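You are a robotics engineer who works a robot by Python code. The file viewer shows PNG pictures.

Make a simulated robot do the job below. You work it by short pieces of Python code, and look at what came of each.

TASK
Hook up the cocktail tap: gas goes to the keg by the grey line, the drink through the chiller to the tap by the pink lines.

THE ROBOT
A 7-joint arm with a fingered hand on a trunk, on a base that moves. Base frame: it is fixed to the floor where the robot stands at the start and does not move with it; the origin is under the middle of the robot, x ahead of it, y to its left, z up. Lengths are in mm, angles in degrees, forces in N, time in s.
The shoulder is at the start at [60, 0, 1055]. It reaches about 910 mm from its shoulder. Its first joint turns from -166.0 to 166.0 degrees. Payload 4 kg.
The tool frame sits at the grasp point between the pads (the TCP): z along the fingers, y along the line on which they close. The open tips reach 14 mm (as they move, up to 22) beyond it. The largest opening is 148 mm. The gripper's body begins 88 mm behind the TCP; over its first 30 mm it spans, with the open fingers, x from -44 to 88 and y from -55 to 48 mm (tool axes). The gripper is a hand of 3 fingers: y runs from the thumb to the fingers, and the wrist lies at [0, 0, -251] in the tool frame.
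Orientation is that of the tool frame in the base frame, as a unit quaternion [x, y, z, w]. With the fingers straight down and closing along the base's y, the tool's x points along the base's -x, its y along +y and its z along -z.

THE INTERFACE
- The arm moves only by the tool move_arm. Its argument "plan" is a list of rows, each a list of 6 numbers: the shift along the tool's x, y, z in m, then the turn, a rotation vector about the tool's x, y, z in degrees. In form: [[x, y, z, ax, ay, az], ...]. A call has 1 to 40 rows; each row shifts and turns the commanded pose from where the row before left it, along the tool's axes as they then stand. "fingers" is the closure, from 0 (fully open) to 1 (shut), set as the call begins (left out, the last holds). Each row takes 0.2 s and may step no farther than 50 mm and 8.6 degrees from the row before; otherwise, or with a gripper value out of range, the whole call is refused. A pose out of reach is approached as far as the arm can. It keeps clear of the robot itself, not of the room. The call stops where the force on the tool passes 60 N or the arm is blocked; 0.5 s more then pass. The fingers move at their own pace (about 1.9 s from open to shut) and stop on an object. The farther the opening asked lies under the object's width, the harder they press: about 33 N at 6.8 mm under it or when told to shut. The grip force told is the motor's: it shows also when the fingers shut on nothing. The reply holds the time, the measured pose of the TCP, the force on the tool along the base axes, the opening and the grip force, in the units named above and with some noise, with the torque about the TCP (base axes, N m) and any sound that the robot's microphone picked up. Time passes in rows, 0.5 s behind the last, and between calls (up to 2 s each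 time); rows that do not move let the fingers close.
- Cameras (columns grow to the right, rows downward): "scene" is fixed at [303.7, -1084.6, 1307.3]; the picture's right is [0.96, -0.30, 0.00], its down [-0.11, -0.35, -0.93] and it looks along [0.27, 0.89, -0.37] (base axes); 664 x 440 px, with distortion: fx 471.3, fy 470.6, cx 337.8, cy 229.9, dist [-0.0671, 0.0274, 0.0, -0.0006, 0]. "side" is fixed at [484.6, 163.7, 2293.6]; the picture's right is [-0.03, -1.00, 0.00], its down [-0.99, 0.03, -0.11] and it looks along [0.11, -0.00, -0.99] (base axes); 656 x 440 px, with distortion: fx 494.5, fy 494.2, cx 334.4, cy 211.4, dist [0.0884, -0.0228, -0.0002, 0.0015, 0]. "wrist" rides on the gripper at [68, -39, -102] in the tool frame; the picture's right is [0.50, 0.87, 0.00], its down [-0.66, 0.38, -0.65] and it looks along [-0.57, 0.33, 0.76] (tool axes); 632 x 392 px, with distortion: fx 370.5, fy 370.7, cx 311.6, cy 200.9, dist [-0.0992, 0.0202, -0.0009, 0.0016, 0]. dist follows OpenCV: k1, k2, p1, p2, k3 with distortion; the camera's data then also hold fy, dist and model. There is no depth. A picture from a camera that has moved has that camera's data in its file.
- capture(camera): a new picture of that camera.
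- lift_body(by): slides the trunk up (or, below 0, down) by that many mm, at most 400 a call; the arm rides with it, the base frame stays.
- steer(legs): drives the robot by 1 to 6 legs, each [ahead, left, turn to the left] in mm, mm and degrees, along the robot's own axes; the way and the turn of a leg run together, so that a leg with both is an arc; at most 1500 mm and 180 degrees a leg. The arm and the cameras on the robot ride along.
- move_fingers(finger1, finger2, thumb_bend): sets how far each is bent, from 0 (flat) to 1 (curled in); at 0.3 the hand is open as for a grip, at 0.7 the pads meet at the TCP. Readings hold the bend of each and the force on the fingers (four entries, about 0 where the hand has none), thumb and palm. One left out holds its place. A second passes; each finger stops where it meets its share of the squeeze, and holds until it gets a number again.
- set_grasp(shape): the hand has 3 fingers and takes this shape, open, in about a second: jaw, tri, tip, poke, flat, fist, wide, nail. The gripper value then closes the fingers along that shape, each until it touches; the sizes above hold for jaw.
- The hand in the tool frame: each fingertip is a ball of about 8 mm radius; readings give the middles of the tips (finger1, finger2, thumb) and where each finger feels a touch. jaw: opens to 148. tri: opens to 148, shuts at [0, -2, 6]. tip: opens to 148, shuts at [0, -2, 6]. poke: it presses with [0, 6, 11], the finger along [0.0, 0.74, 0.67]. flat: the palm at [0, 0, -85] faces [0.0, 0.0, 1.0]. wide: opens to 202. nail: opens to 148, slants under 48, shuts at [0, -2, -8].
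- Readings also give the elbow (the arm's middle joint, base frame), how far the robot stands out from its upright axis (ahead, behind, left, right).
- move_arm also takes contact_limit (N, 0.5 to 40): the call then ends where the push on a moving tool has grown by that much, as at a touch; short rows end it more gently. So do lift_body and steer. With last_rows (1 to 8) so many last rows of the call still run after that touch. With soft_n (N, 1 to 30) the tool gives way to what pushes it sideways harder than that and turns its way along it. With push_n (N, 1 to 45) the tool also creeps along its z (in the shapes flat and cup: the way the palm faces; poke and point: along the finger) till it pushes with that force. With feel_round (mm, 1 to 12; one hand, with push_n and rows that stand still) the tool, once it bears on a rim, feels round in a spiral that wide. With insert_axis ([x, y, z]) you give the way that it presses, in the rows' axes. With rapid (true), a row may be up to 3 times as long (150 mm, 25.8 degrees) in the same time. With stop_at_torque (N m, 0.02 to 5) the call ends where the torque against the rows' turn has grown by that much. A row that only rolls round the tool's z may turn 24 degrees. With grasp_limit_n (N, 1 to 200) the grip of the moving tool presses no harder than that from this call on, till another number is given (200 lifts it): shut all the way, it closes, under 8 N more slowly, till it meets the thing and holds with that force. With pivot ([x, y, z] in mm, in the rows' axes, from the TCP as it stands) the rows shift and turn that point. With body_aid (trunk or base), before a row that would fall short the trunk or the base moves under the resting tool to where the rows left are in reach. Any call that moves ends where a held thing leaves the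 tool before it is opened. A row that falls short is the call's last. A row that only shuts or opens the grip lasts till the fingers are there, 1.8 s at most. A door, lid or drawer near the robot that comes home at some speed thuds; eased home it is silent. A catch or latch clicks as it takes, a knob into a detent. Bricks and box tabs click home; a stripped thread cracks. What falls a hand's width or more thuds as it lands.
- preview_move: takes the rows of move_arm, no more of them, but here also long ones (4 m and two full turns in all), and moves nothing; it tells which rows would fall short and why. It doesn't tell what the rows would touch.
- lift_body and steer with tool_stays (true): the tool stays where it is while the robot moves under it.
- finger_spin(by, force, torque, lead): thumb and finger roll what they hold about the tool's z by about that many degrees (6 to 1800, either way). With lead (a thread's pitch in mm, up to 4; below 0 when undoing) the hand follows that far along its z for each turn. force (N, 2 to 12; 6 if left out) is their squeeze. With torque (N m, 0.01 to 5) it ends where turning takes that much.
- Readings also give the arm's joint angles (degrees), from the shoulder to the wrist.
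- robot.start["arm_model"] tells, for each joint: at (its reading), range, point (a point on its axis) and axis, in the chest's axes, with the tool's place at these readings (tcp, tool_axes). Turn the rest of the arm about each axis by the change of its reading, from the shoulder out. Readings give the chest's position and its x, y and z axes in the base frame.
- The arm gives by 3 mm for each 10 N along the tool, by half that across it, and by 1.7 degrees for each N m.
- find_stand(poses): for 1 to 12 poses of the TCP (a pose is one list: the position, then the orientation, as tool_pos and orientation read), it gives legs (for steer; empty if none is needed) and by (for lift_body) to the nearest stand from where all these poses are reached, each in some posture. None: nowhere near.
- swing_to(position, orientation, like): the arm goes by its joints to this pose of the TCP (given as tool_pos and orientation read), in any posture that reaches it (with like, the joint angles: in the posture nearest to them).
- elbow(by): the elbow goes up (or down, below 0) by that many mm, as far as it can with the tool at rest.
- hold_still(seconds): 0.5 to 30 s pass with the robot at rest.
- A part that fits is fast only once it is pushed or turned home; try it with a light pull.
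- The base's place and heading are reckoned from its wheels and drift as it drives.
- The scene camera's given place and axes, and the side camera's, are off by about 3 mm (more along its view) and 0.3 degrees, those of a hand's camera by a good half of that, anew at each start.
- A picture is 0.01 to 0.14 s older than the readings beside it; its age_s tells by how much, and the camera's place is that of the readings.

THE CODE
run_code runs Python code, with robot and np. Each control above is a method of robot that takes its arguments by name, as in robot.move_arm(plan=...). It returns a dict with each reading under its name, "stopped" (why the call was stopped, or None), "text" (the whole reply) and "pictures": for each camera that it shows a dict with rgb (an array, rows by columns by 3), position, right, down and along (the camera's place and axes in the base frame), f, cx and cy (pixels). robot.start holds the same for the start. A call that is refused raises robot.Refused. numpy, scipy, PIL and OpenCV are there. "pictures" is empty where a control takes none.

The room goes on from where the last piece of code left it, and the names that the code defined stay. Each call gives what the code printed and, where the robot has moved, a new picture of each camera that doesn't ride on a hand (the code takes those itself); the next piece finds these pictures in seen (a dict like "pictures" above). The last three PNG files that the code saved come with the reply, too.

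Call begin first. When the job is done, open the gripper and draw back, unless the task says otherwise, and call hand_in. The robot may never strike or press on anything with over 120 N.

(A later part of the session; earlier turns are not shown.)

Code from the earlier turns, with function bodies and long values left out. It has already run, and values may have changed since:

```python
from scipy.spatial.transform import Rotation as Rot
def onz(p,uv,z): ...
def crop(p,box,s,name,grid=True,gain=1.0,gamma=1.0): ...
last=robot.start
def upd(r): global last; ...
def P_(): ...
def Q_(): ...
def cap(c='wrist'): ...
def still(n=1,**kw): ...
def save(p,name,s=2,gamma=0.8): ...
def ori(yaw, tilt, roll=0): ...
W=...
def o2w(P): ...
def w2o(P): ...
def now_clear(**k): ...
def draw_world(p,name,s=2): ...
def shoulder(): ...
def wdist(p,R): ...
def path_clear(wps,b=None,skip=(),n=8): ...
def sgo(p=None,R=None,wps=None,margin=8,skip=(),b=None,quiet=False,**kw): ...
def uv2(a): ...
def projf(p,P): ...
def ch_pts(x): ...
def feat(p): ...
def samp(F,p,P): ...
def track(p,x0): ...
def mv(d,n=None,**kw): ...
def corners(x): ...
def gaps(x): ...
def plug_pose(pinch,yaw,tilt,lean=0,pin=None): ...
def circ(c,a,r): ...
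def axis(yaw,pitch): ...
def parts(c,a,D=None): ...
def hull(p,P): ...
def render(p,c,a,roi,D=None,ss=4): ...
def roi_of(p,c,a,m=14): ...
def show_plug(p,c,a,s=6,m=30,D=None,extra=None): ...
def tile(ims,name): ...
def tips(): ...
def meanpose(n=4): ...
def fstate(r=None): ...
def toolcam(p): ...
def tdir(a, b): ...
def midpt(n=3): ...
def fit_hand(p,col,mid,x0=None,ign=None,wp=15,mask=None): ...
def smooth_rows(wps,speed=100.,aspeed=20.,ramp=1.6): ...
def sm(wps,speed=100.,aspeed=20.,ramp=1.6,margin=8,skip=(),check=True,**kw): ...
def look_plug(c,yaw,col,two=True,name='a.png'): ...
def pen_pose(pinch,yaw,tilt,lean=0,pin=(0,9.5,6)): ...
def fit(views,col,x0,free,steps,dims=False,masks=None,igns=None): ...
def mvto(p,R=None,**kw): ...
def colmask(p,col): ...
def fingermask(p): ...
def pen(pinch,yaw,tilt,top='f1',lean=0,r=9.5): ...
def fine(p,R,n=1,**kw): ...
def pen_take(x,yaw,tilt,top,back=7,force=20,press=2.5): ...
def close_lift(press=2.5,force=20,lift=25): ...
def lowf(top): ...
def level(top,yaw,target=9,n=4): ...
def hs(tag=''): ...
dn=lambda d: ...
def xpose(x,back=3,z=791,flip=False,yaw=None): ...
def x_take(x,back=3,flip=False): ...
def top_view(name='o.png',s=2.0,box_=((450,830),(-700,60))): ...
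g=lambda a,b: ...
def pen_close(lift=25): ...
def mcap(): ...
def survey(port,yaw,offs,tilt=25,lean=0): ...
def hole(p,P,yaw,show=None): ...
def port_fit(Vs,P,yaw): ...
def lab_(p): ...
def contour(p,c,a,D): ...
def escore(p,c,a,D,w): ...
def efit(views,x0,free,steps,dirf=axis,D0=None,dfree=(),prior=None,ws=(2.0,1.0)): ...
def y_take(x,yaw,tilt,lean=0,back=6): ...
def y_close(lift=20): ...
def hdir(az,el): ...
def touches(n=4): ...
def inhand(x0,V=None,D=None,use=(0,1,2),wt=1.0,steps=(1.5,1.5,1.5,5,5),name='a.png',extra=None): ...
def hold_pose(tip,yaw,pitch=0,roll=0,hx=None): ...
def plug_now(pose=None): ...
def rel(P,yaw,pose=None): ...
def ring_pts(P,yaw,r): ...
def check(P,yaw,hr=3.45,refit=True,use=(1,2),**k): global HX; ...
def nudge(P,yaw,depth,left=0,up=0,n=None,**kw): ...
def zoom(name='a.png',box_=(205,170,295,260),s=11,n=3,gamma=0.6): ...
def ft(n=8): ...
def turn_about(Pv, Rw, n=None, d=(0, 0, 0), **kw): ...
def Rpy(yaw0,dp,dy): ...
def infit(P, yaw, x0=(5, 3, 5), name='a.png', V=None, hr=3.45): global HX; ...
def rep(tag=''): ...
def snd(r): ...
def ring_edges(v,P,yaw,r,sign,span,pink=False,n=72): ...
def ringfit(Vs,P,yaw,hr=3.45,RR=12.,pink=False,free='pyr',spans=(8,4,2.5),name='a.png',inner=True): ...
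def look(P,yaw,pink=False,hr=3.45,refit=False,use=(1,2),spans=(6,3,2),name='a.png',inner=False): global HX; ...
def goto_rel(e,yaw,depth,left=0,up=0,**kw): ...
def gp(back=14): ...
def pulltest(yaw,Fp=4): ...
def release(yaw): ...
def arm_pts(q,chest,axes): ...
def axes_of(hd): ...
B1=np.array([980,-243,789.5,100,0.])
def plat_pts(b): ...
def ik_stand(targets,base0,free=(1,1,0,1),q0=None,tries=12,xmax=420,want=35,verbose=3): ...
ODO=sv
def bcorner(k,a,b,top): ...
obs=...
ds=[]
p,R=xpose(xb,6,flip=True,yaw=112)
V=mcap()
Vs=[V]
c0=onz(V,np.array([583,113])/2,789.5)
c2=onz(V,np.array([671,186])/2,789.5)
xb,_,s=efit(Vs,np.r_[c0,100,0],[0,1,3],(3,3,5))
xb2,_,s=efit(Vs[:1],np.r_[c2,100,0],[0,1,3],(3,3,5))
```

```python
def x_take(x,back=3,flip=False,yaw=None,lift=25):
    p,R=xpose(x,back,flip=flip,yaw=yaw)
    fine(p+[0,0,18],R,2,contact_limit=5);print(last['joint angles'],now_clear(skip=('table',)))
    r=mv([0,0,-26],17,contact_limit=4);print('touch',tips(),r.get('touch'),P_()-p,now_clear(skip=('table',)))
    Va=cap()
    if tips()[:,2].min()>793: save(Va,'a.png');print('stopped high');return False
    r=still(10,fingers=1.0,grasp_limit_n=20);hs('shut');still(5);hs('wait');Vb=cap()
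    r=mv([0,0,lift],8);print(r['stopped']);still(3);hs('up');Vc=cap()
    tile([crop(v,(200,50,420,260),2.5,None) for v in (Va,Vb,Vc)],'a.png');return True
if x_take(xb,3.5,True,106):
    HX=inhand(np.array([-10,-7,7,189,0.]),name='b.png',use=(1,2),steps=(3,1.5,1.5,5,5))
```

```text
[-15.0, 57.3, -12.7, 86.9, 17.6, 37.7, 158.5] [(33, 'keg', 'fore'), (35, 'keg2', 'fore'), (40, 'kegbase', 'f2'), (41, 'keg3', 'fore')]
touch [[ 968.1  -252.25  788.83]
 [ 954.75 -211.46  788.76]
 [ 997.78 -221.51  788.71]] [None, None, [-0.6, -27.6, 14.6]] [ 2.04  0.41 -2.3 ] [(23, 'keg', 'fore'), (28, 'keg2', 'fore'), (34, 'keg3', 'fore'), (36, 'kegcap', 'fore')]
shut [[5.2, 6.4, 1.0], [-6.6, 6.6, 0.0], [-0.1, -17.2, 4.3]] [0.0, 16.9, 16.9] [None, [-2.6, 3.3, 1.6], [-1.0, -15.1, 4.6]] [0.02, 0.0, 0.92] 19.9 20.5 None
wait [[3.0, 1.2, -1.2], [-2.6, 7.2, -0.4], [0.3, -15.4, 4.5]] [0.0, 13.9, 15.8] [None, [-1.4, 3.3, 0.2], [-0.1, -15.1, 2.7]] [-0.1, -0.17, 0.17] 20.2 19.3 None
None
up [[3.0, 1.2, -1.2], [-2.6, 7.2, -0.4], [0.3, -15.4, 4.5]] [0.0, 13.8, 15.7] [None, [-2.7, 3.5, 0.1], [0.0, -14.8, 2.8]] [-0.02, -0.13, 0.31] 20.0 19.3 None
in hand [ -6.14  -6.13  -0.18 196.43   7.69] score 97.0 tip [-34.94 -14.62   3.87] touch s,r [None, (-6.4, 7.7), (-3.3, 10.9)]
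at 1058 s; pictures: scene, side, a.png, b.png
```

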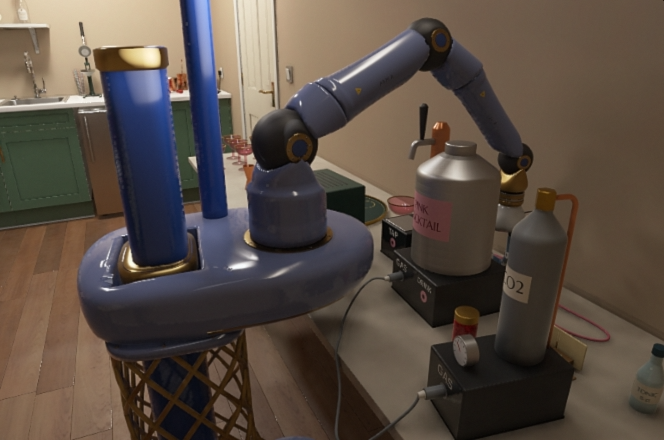

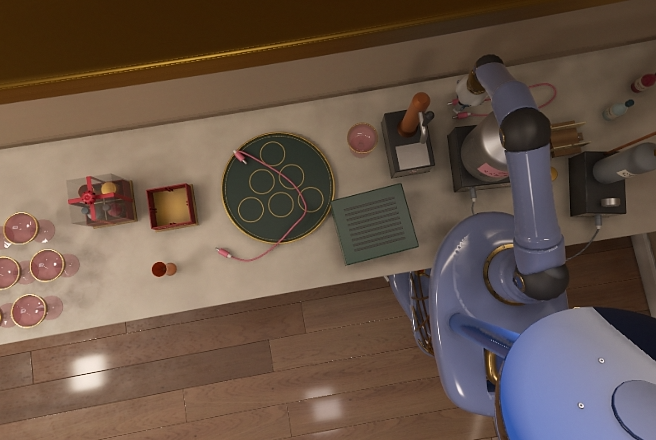

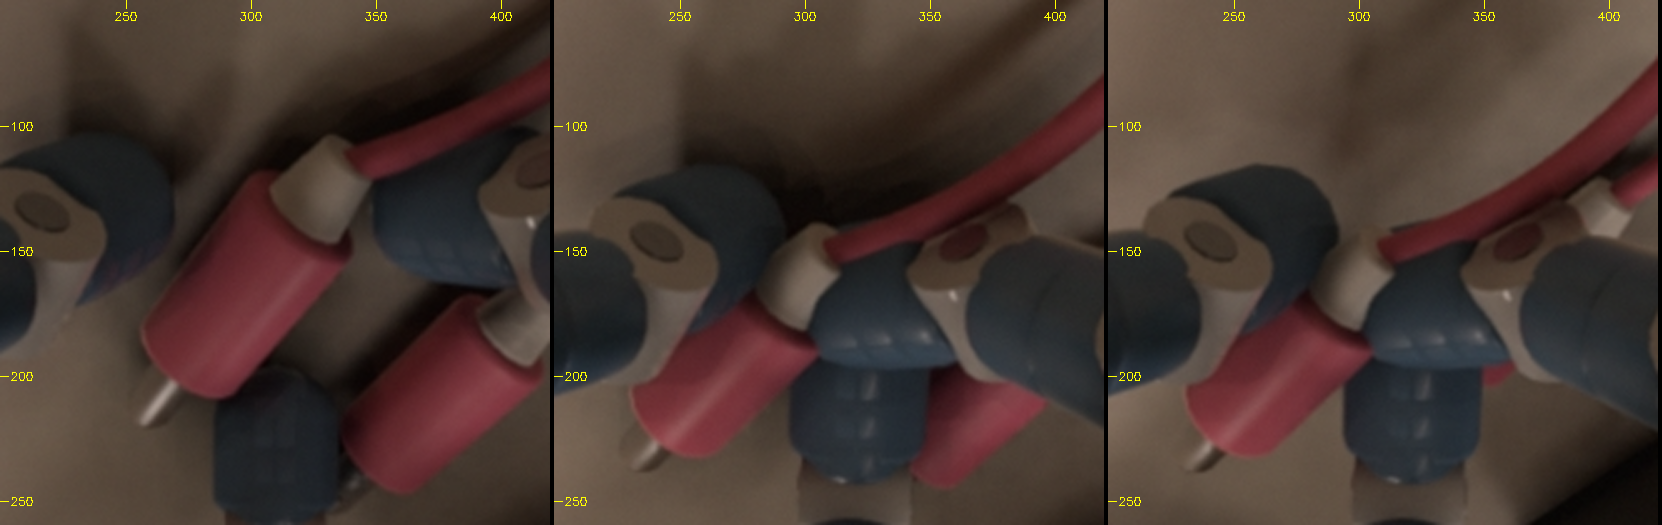

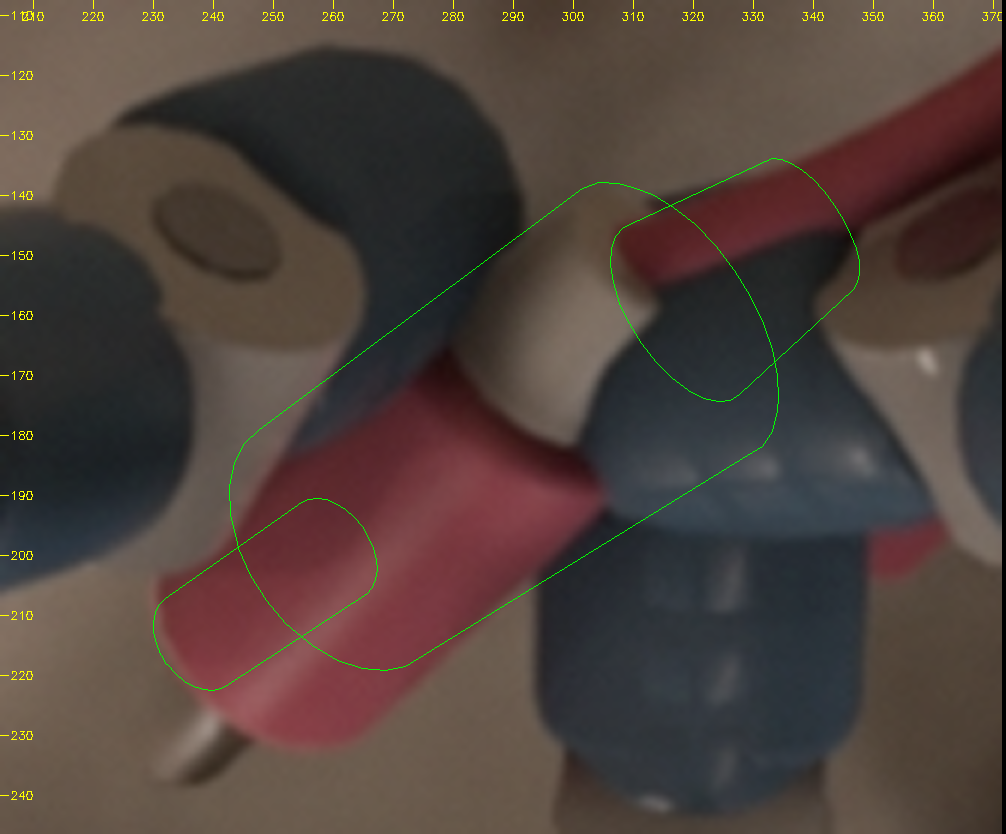

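```python
r=mv([0,0,-27],18,contact_limit=3);print(r['stopped'],tips()[:,2])
mv([0,0,1.0],1)
still(3,fingers=0.85);still(3,fingers=0.77)
r=mv([0,0,35],10,contact_limit=4);print(r['stopped'])
V=mcap()
c0=P_()+Q_().apply([-18,-8,0]);c0[2]=789.5
xb,_,s=efit([V],np.r_[c0,100,0],[0,1,3],(3,3,5));print(xb,s)
tile([show_plug(V,xb[:3],axis(*xb[3:5]),5,50)],'a.png')
```

```text
None [795.   794.18 789.34]
None
[ 978.   -232.19  789.5   110.01    0.  ] 105.8
at 1068 s; pictures: scene, side, a.png
```

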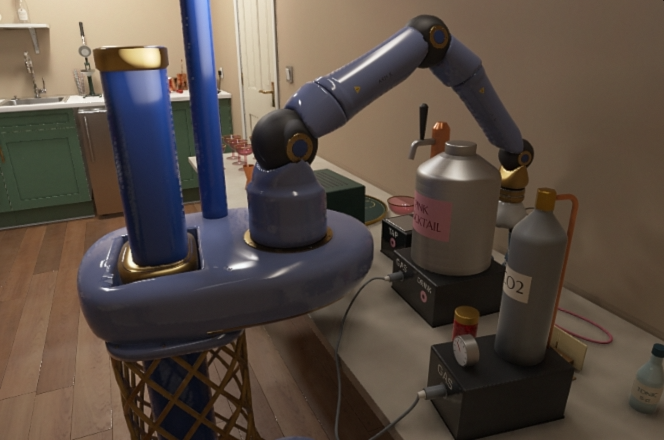

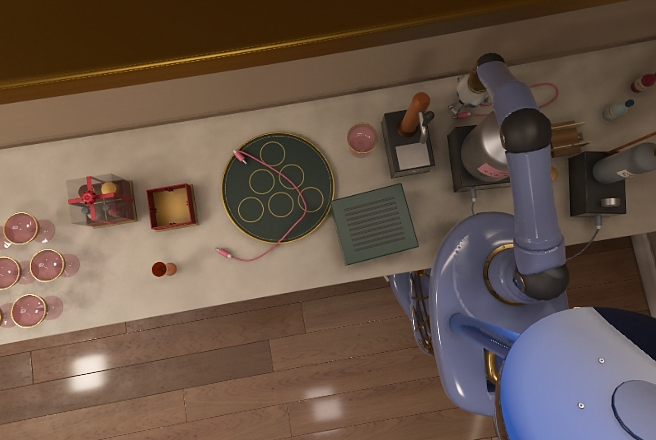

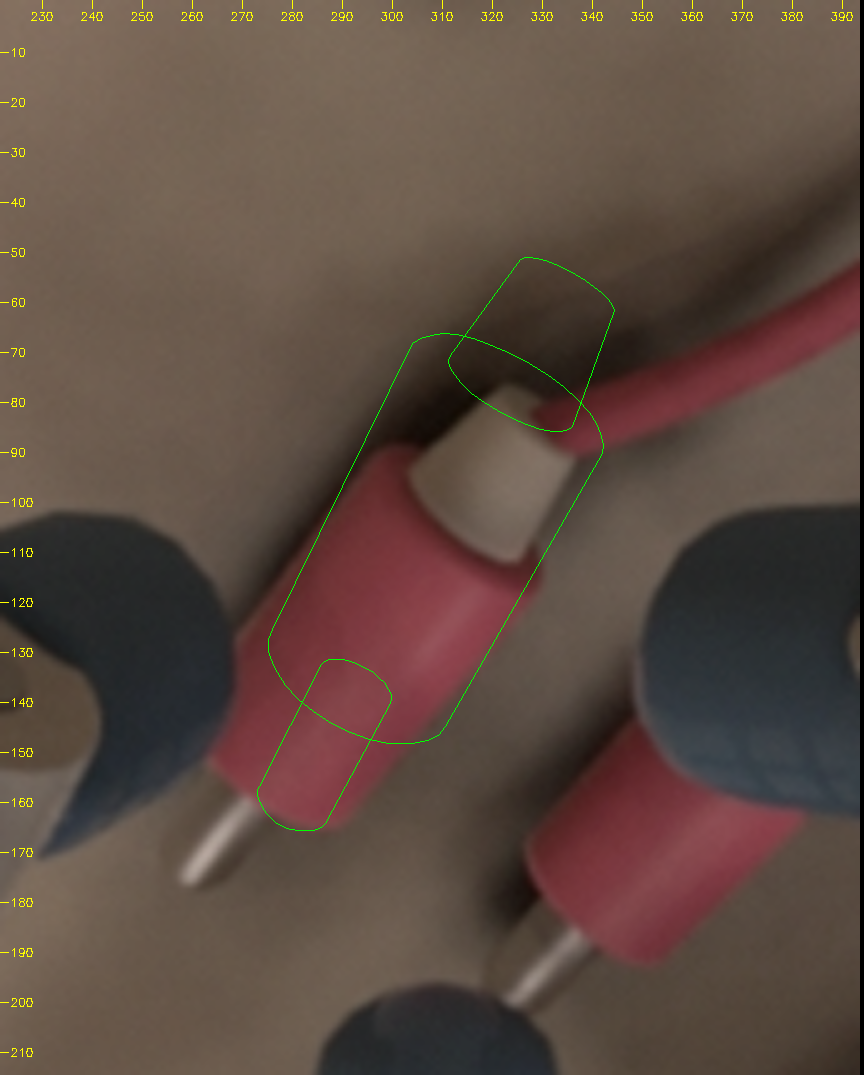

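```python
c0=onz(V,(295,127),789.5)
xb,_,s=efit([V],np.r_[c0,100,0],[0,1,3],(1.5,1.5,4));print(xb,s)
tile([show_plug(V,xb[:3],axis(*xb[3:5]),5,30)],'c.png')
if s>140 and x_take(xb,0,True,105):
    HX=inhand(np.array([-5,-6,7,189,0.]),name='b.png',use=(1,2),steps=(3,1.5,1.5,5,5))
```

```text
[ 975.71 -221.83  789.5    98.65    0.  ] 164.7
[-16.4, 57.2, -13.9, 87.1, 19.1, 38.0, 159.2] [(35, 'keg', 'fore'), (36, 'keg2', 'fore'), (40, 'kegbase', 'f2'), (43, 'keg3', 'fore')]
touch [[ 963.57 -248.81  789.75]
 [ 952.78 -205.32  789.81]
 [ 995.01 -217.33  789.34]] [[21.0, 12.8, 15.3], [-19.9, 11.8, 15.3], None] [-0.08 -0.47 -1.3 ] [(24, 'keg', 'fore'), (29, 'keg2', 'fore'), (35, 'keg3', 'fore'), (38, 'kegcap', 'fore')]
shut [[10.3, 6.9, 3.4], [-7.3, 6.4, 1.7], [0.3, -20.2, 5.8]] [11.3, 10.9, 20.1] [[8.2, 2.9, 3.6], [-5.9, 1.9, 3.5], [-0.5, -14.9, 6.3]] [-0.28, -0.17, 1.21] 17.4 20.9 None
wait [[10.3, 6.9, 3.4], [-6.9, 4.8, 2.2], [0.3, -20.2, 5.8]] [13.1, 13.2, 22.9] [[7.2, 3.6, 3.1], [-6.4, 0.7, 3.3], [-1.5, -15.1, 5.8]] [-0.62, -0.37, 1.32] 19.5 20.7 None
None
up [[9.2, 7.3, 2.3], [-6.9, 4.8, 2.2], [0.3, -20.2, 5.8]] [13.3, 12.5, 23.6] [[7.5, 1.4, 3.5], [-6.8, 0.6, 4.5], [-1.1, -15.0, 6.4]] [0.11, -0.42, -0.34] 20.2 20.7 None
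in hand [ -9.17  -7.9    8.76 192.69   2.27] score 135.6 tip [-38.7  -14.55   9.96] touch s,r [(-18.3, 7.5), (-4.9, 9.4), (-6.5, 9.0)]
at 1083 s; pictures: scene, side, c.png, a.png, b.png
```

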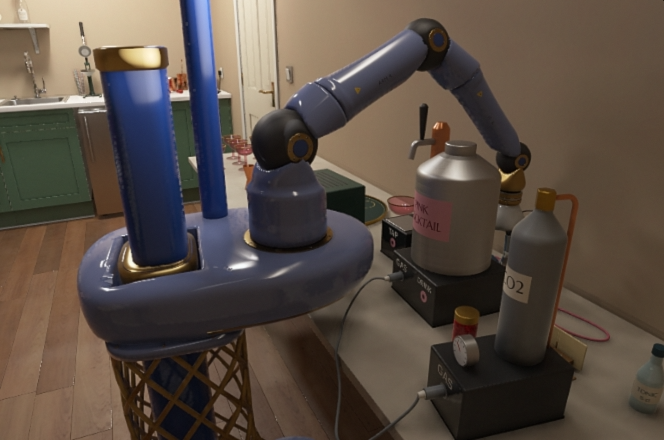

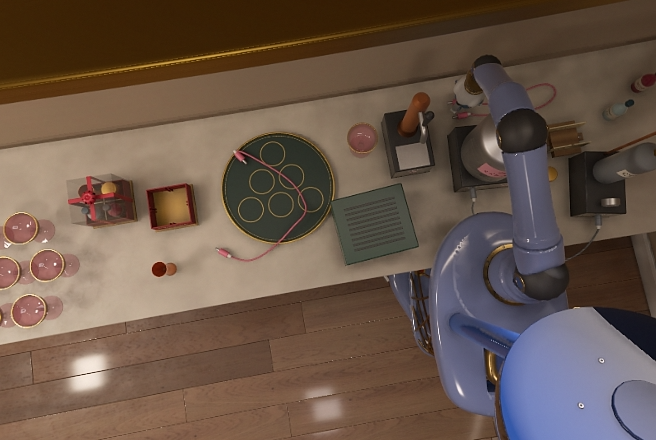

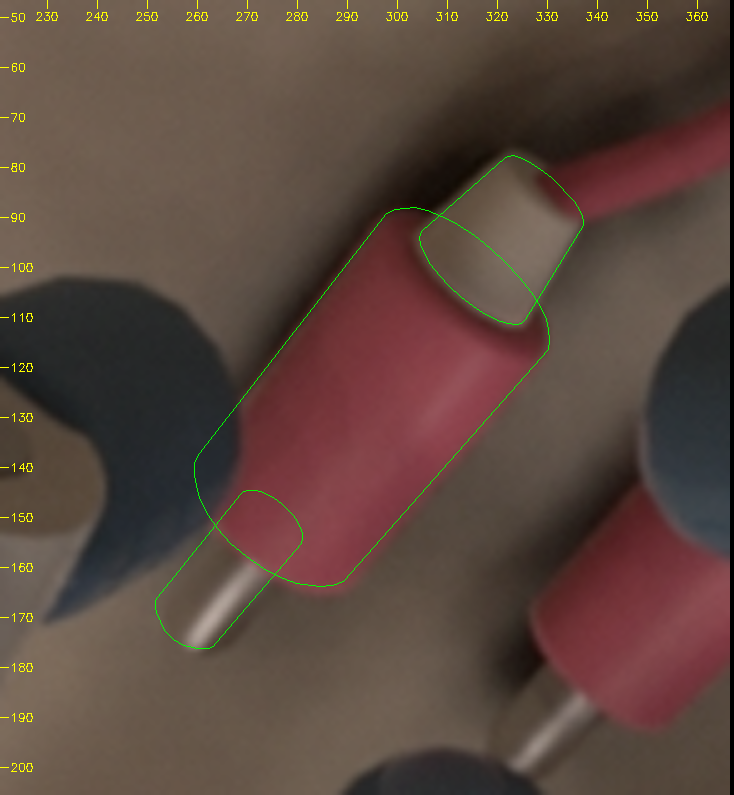

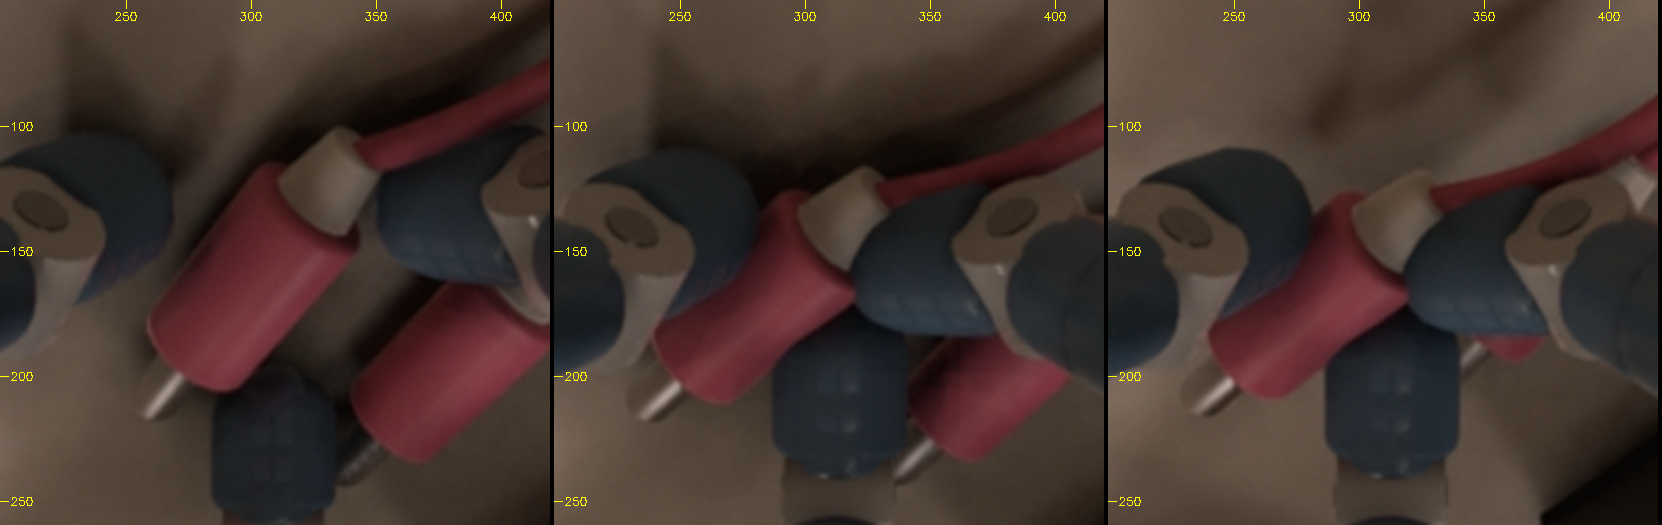

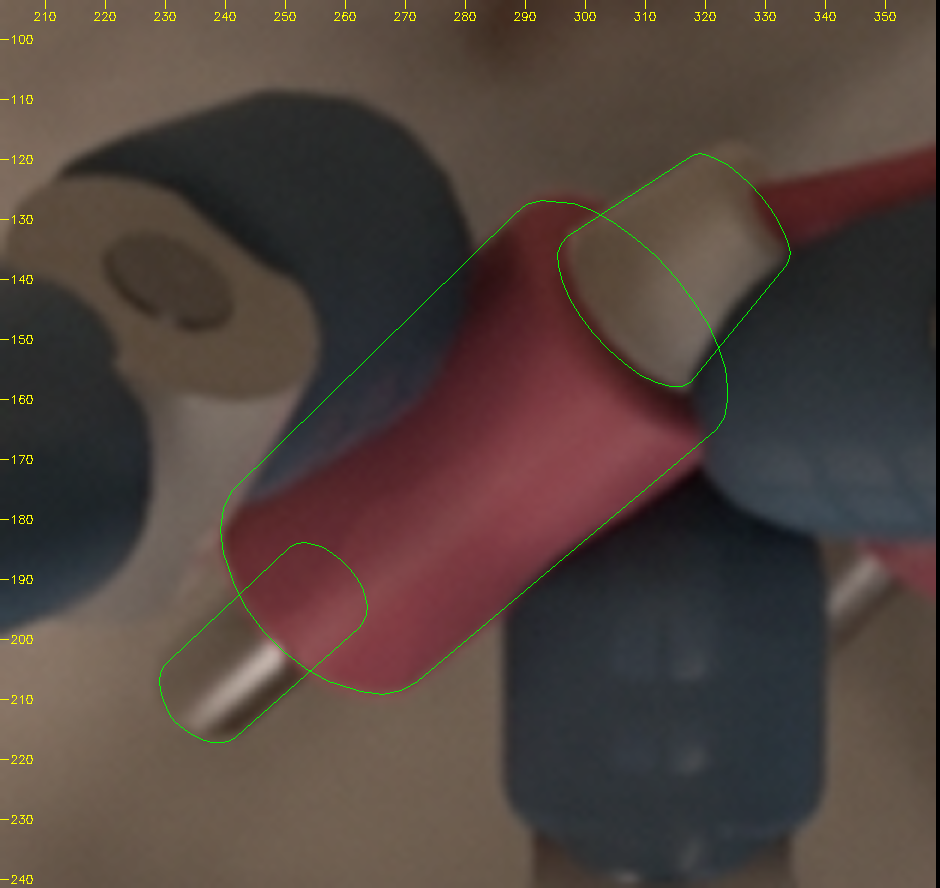

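```python
R=ori(288,0,0)
for pt in ([968,-215,900],[962,-200,1020],[945,-190,1190]):
    sgo(pt,R,step=20,quiet=True,contact_limit=4)
    c=now_clear(skip=('table',));print(P_(),last['joint angles'],c[:2],last['stopped'])
    if c[0][0]<20 or last['stopped']: break
hs()
sd=cap('side');sc=cap('scene');tile([crop(sd,(380,20,656,240),3,None,gamma=0.7),crop(sc,(400,0,664,380),2,None,gamma=0.7)],'a.png')
```

```text
[ 968.5 -214.7  900.1] [-19.3, 47.4, -16.8, 88.7, 17.3, 46.6, 158.8] [(45, 'wall', 'cam'), (48, 'keg', 'palm')] None
[ 962.7 -199.  1020.2] [-23.7, 36.3, -20.5, 85.3, 13.5, 61.1, 162.4] [(47, 'wall', 'cam'), (66, 'keg', 'f1')] None
[ 944.2 -189.1 1190.5] [-25.8, 26.7, -23.0, 70.1, 10.3, 85.2, 166.8] [(65, 'wall', 'cam'), (110, 'spout', 'f2')] None
 [[9.4, 5.4, 3.3], [-8.1, 6.3, 1.8], [0.3, -20.2, 5.8]] [13.2, 12.4, 23.5] [[7.1, 1.8, 4.0], [-7.1, 1.4, 4.0], [-0.9, -15.1, 5.8]] None 20.4 21.1 None
at 1100 s; pictures: scene, side, a.png
```

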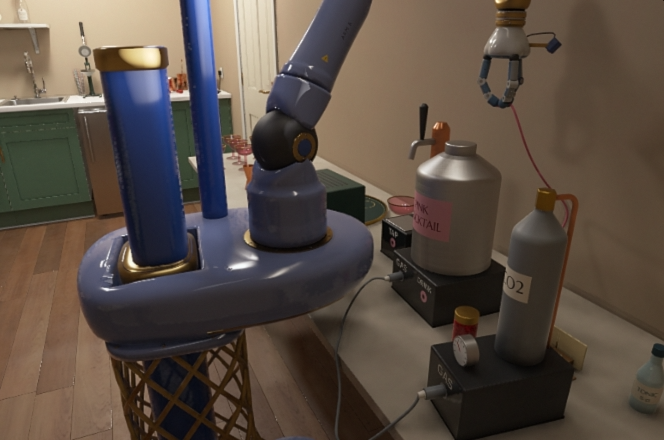

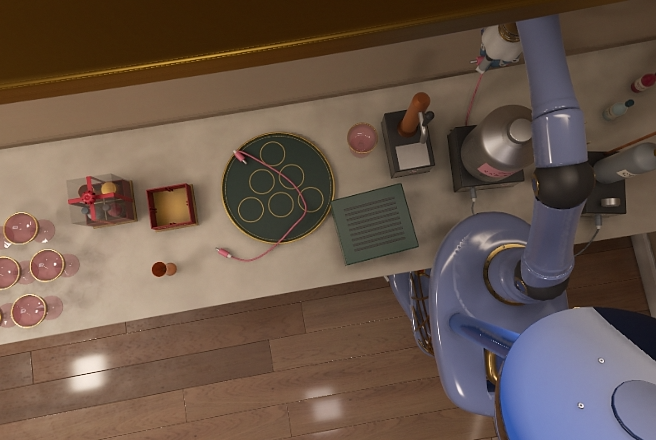

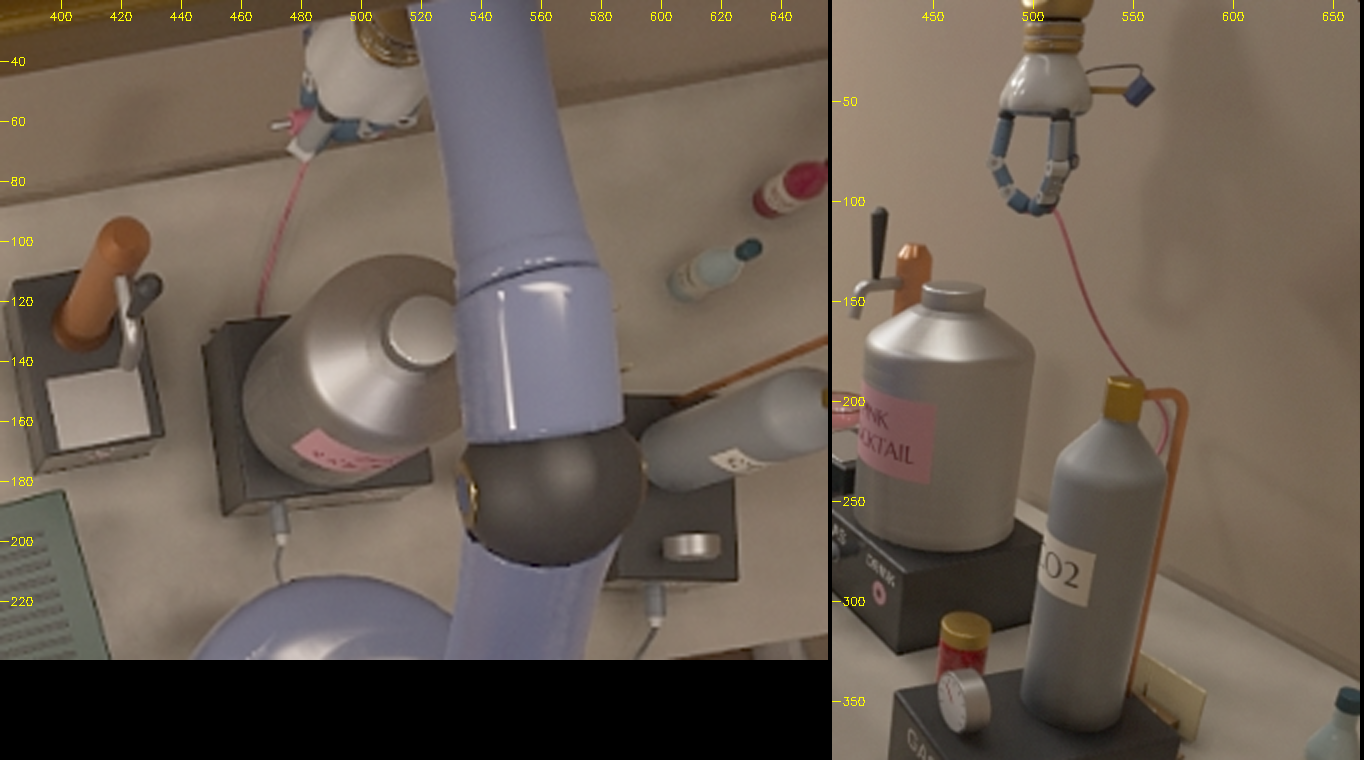

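```python
sm([([935,-185,1250],ori(288,0,0))],speed=50)
sm([([935,-185,1250],ori(y_,0,0)) for y_ in (15,100,185)],aspeed=30,check=False)
hs()
w1=hold_pose([965,-195,1380],0,40)
r=sgo(*w1,step=20,contact_limit=4);hs()
sd=cap('side');sc=cap('scene');tile([crop(sd,(380,20,656,240),3,None,gamma=0.7),crop(sc,(400,0,664,380),2,None,gamma=0.7)],'a.png')
```

```text
at [ 935.5 -186.8 1250. ] q [-25.4, 26.3, -23.2, 60.0, 10.3, 95.5, 168.0] path [(66, 'wall', 'cam', 0.12), (113, 'spout', 'f2', 0.12)] now [(73, 'wall', 'cam'), (139, 'spout', 'f2')]
at [ 935.5 -185.5 1250. ] q [-0.6, 25.9, 19.4, 60.1, -8.8, 95.2, -77.1] path [(42, 'wall', 'cam', 0.5), (126, 'spout', 'thtip', 1.12)] now [(97, 'wall', 'palm'), (140, 'spout', 'f1')]
 [[7.3, 8.2, 3.0], [-5.0, 8.3, 1.7], [0.0, -18.7, 6.0]] [9.6, 9.0, 12.4] [[5.3, 3.4, 4.7], [-3.9, 2.9, 2.5], [-0.8, -14.1, 6.3]] None 14.5 19.5 None
at [ 928.7 -189.3 1361.3] q [2.6, -5.7, 18.4, 91.2, -11.6, 54.0, -82.4] F [0.8, -0.4, 0.0] path [(105, 'wall', 'f2', 0.12), (146, 'spout', 'f1tip', 0.12)] now [(139, 'wall', 'f2tip'), (207, 'spout', 'f1')]
 [[7.3, 8.2, 3.0], [-5.0, 8.3, 1.7], [0.0, -18.7, 6.0]] [9.6, 8.7, 13.0] [[5.1, 5.0, 3.4], [-4.0, 3.4, 4.2], [-0.9, -14.3, 6.3]] None 14.1 19.5 None
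at 1119 s; pictures: scene, side, a.png
```

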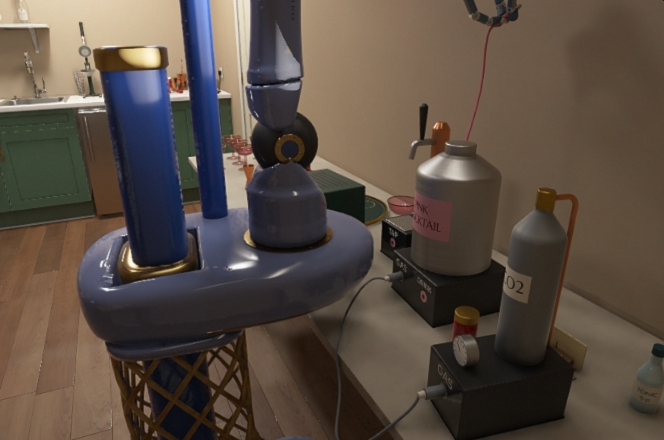

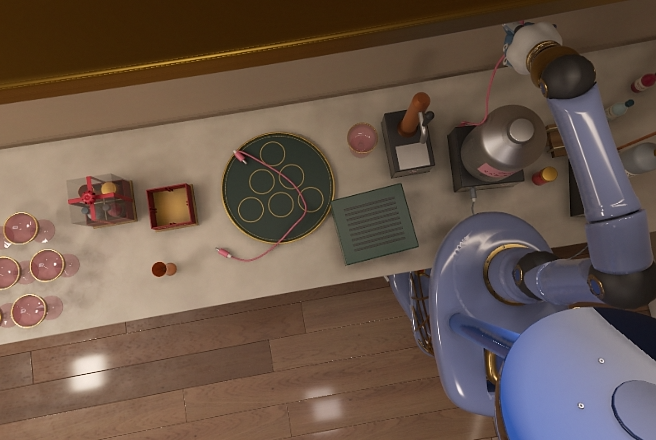

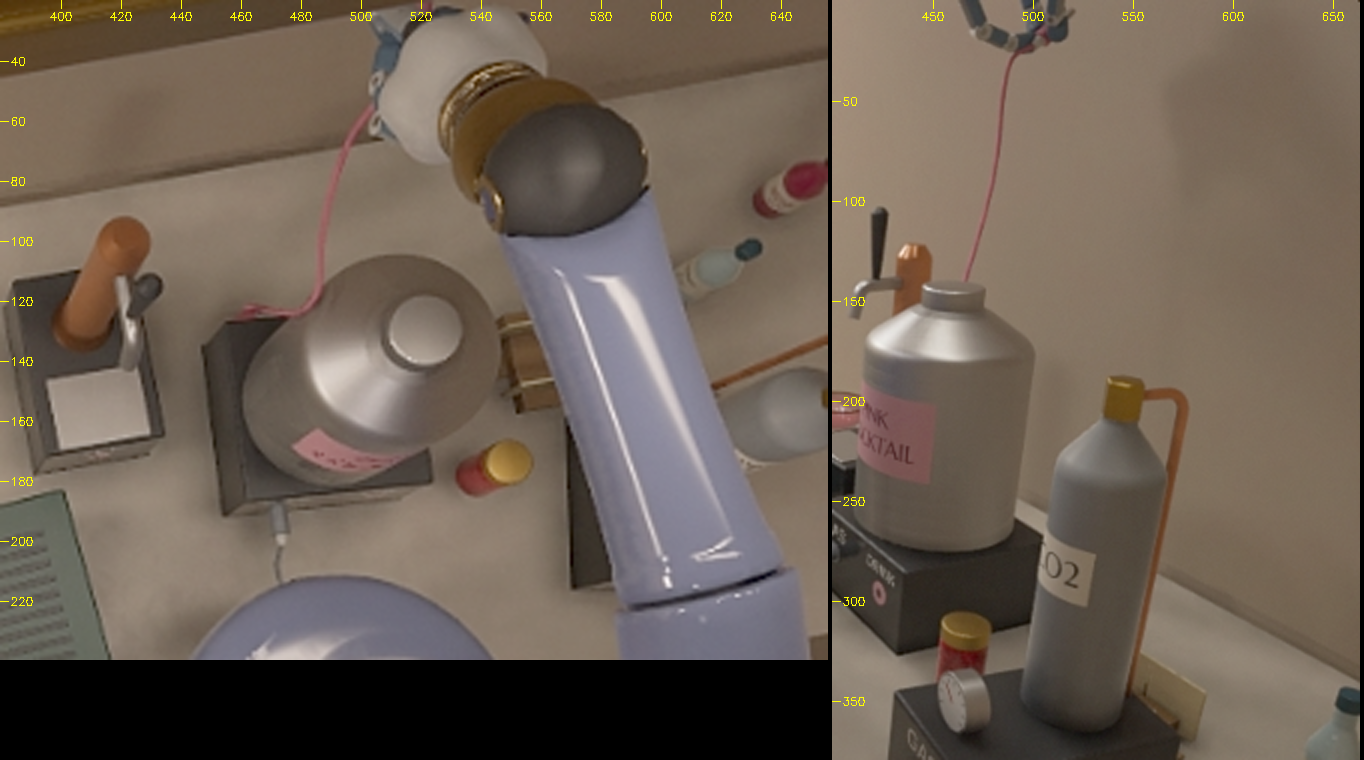

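```python
w1=hold_pose([950,-185,1520],0,65);w2=hold_pose([935,-160,1625],0,75)
r=sgo(wps=[w1,w2],step=20,contact_limit=3);hs()
r=upd(robot.hold_still(seconds=2));print(r['mean force'])
sd=cap('side');sc=cap('scene');tile([crop(sd,(380,20,656,240),3,None,gamma=0.7),crop(sc,(400,0,664,380),2,None,gamma=0.7)],'a.png')
V=cap();save(V,'b.png',1.5)
```

```text
at [ 916.3 -153.  1586.7] q [10.0, -13.0, 30.3, 78.4, -28.0, 42.1, -69.5] F [0.7, 0.3, 0.2] path [(139, 'wall', 'f2tip', 0.12), (217, 'spout', 'f1', 0.12)] now [(147, 'wall', 'f2tip'), (224, 'keg', 'upper')]
 [[7.3, 8.2, 3.0], [-5.0, 8.3, 1.7], [0.0, -18.7, 6.0]] [9.5, 10.5, 13.5] [[4.8, 4.7, 4.5], [-2.9, 4.0, 4.1], [-1.4, -14.8, 5.8]] None 13.8 19.7 None
[-0.01, -0.11, -0.56]
at 1131 s; pictures: scene, side, a.png, b.png
```

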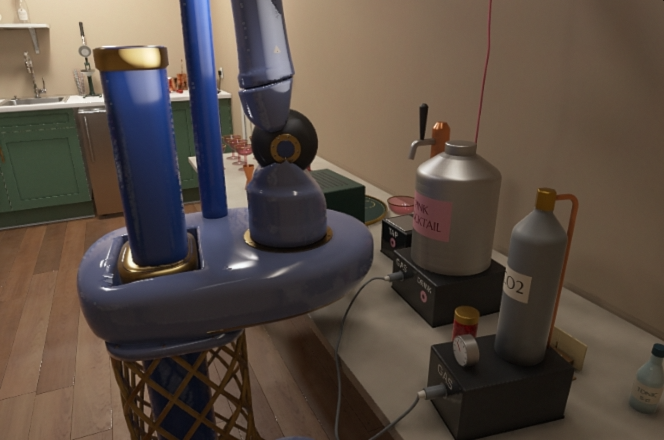

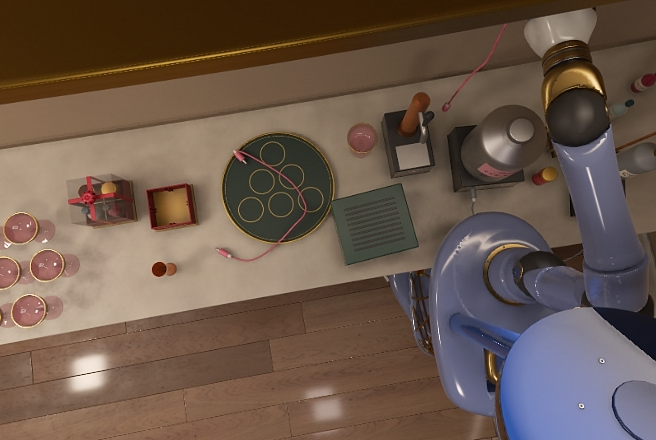

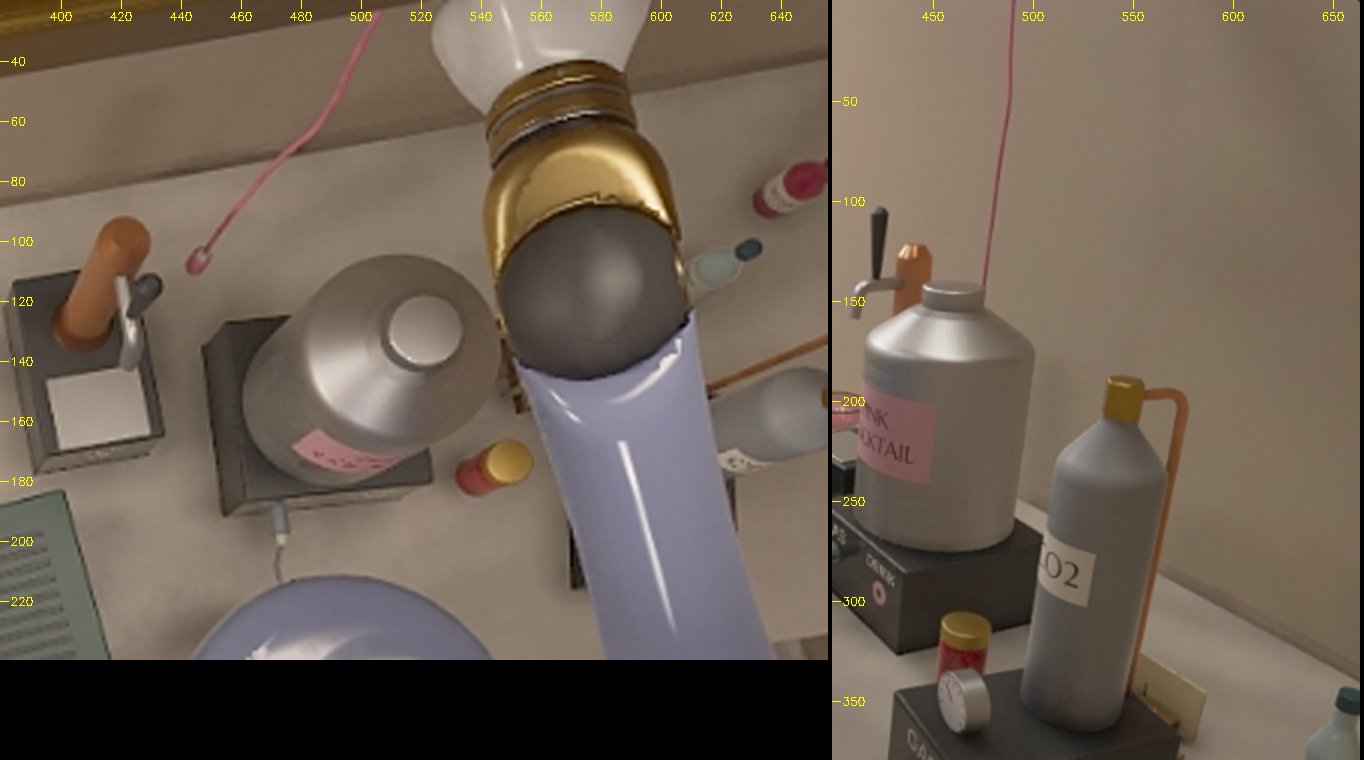

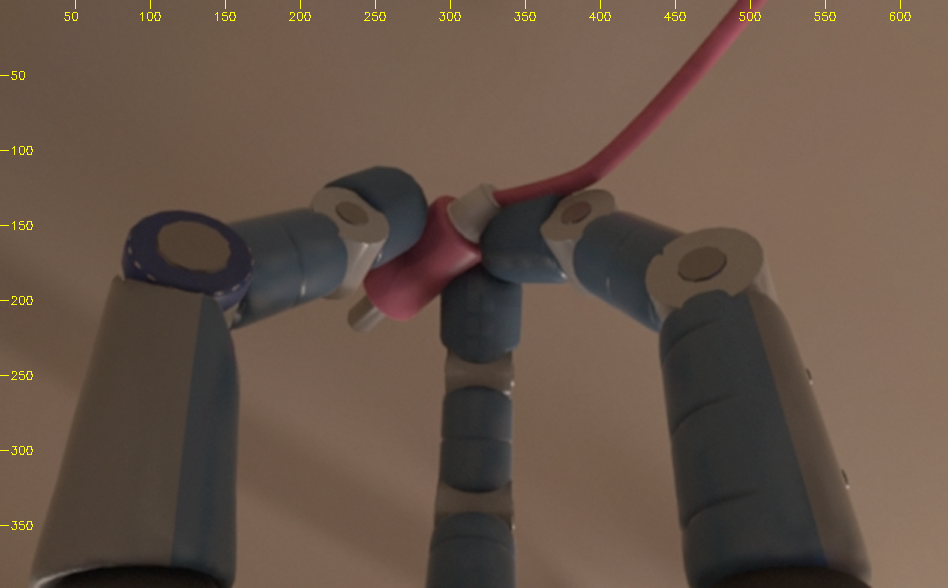

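```python
X=onz(sd,(445.5,107),945);print('dangling at',X,'tcp world',o2w(P_()))
dy=-143-X[1]
mv([0,dy,0],8,contact_limit=3)
upd(robot.hold_still(seconds=2))
r=upd(robot.steer(legs=[[-150,0,0]],contact_limit=4));print(r['stopped'],r['robot x, y, heading'],P_())
sd=cap('side');sc=cap('scene');tile([crop(sd,(380,20,656,240),3,None,gamma=0.7),crop(sc,(340,0,664,380),2,None,gamma=0.7)],'a.png');hs()
```

```text
dangling at [ 922.93 -160.55  945.  ] tcp world [ 916.72 -162.24 1587.  ]
None [243.2, -292.4, 0.6] [ 765.9 -139.5 1585.5]
 [[7.3, 8.2, 3.0], [-5.0, 8.3, 1.7], [0.0, -18.7, 6.0]] [8.5, 10.6, 13.6] [[4.9, 4.2, 3.8], [-3.3, 3.2, 4.8], [-0.6, -13.9, 5.6]] None 14.9 19.1 None
at 1141 s; pictures: scene, side, a.png
```

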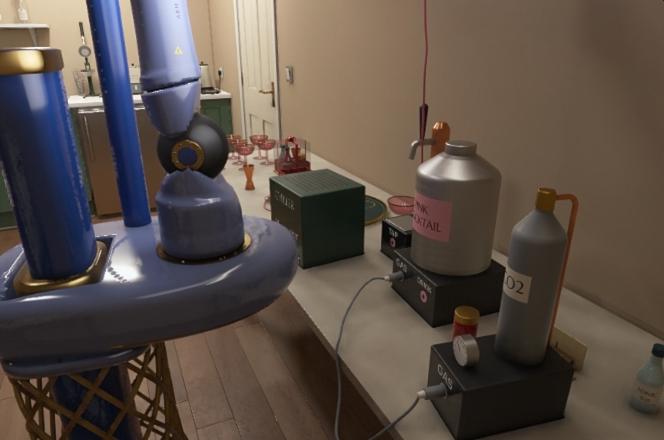

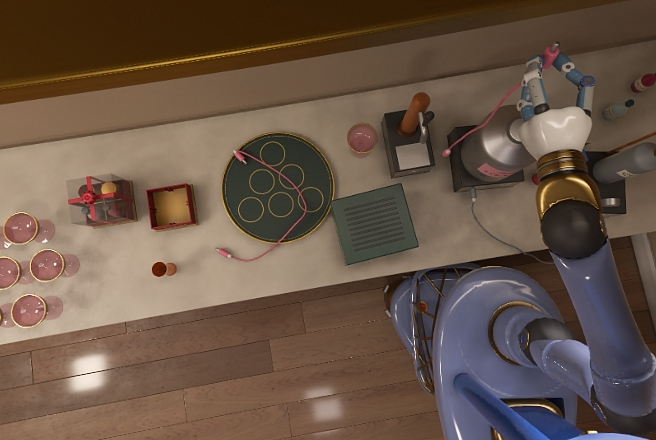

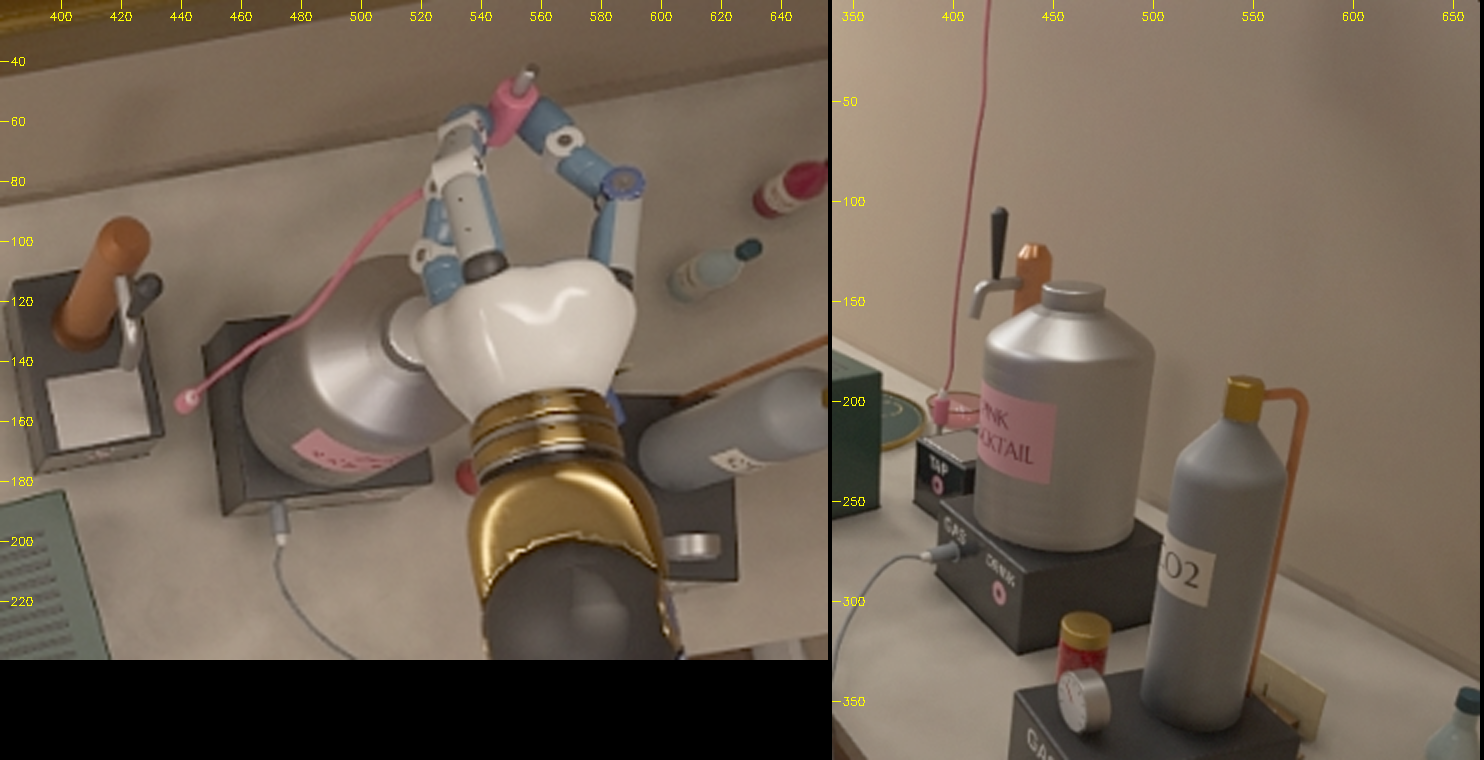

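```python
r=upd(robot.steer(legs=[[-140,0,0]],contact_limit=4));print(r['stopped'],r['robot x, y, heading'],P_())
R=Q_()
sm([([615,-420,1540],R)],speed=50,ramp=2.4)
upd(robot.hold_still(seconds=2))
sm([([615,-420,1450],R)],speed=40)
upd(robot.hold_still(seconds=1))
sd=cap('side');sc=cap('scene');tile([crop(sd,(380,80,656,300),3,None,gamma=0.7),crop(sc,(300,100,600,440),2,None,gamma=0.7)],'a.png');hs()
```

```text
None [101.8, -296.8, 0.4] [ 625.8 -140.6 1585.5]
at [ 611.2 -420.9 1539.9] q [-21.6, -22.6, -32.1, 92.7, 9.0, 31.0, -123.3] path [(411, 'co2', 'cam', 1.0), (429, 'spout', 'f1tip', 0.12)] now [(413, 'co2', 'cam'), (427, 'chiller', 'upper')]
at [ 614.3 -420.2 1450.7] q [-24.8, -27.7, -34.9, 111.4, 8.3, 15.8, -126.8] path [(338, 'co2', 'cam', 1.0), (364, 'kegcap', 'f1', 1.0)] now [(339, 'co2', 'cam'), (363, 'kegcap', 'f1tip')]
 [[7.3, 7.1, 2.8], [-5.3, 8.1, 2.2], [0.0, -18.7, 6.0]] [12.8, 18.5, 21.2] [[3.5, 4.0, 3.1], [-3.9, 3.2, 5.8], [-1.2, -14.1, 5.8]] [-0.01, -0.46, -0.6] 19.9 19.1 None
at 1164 s; pictures: scene, side, a.png
```

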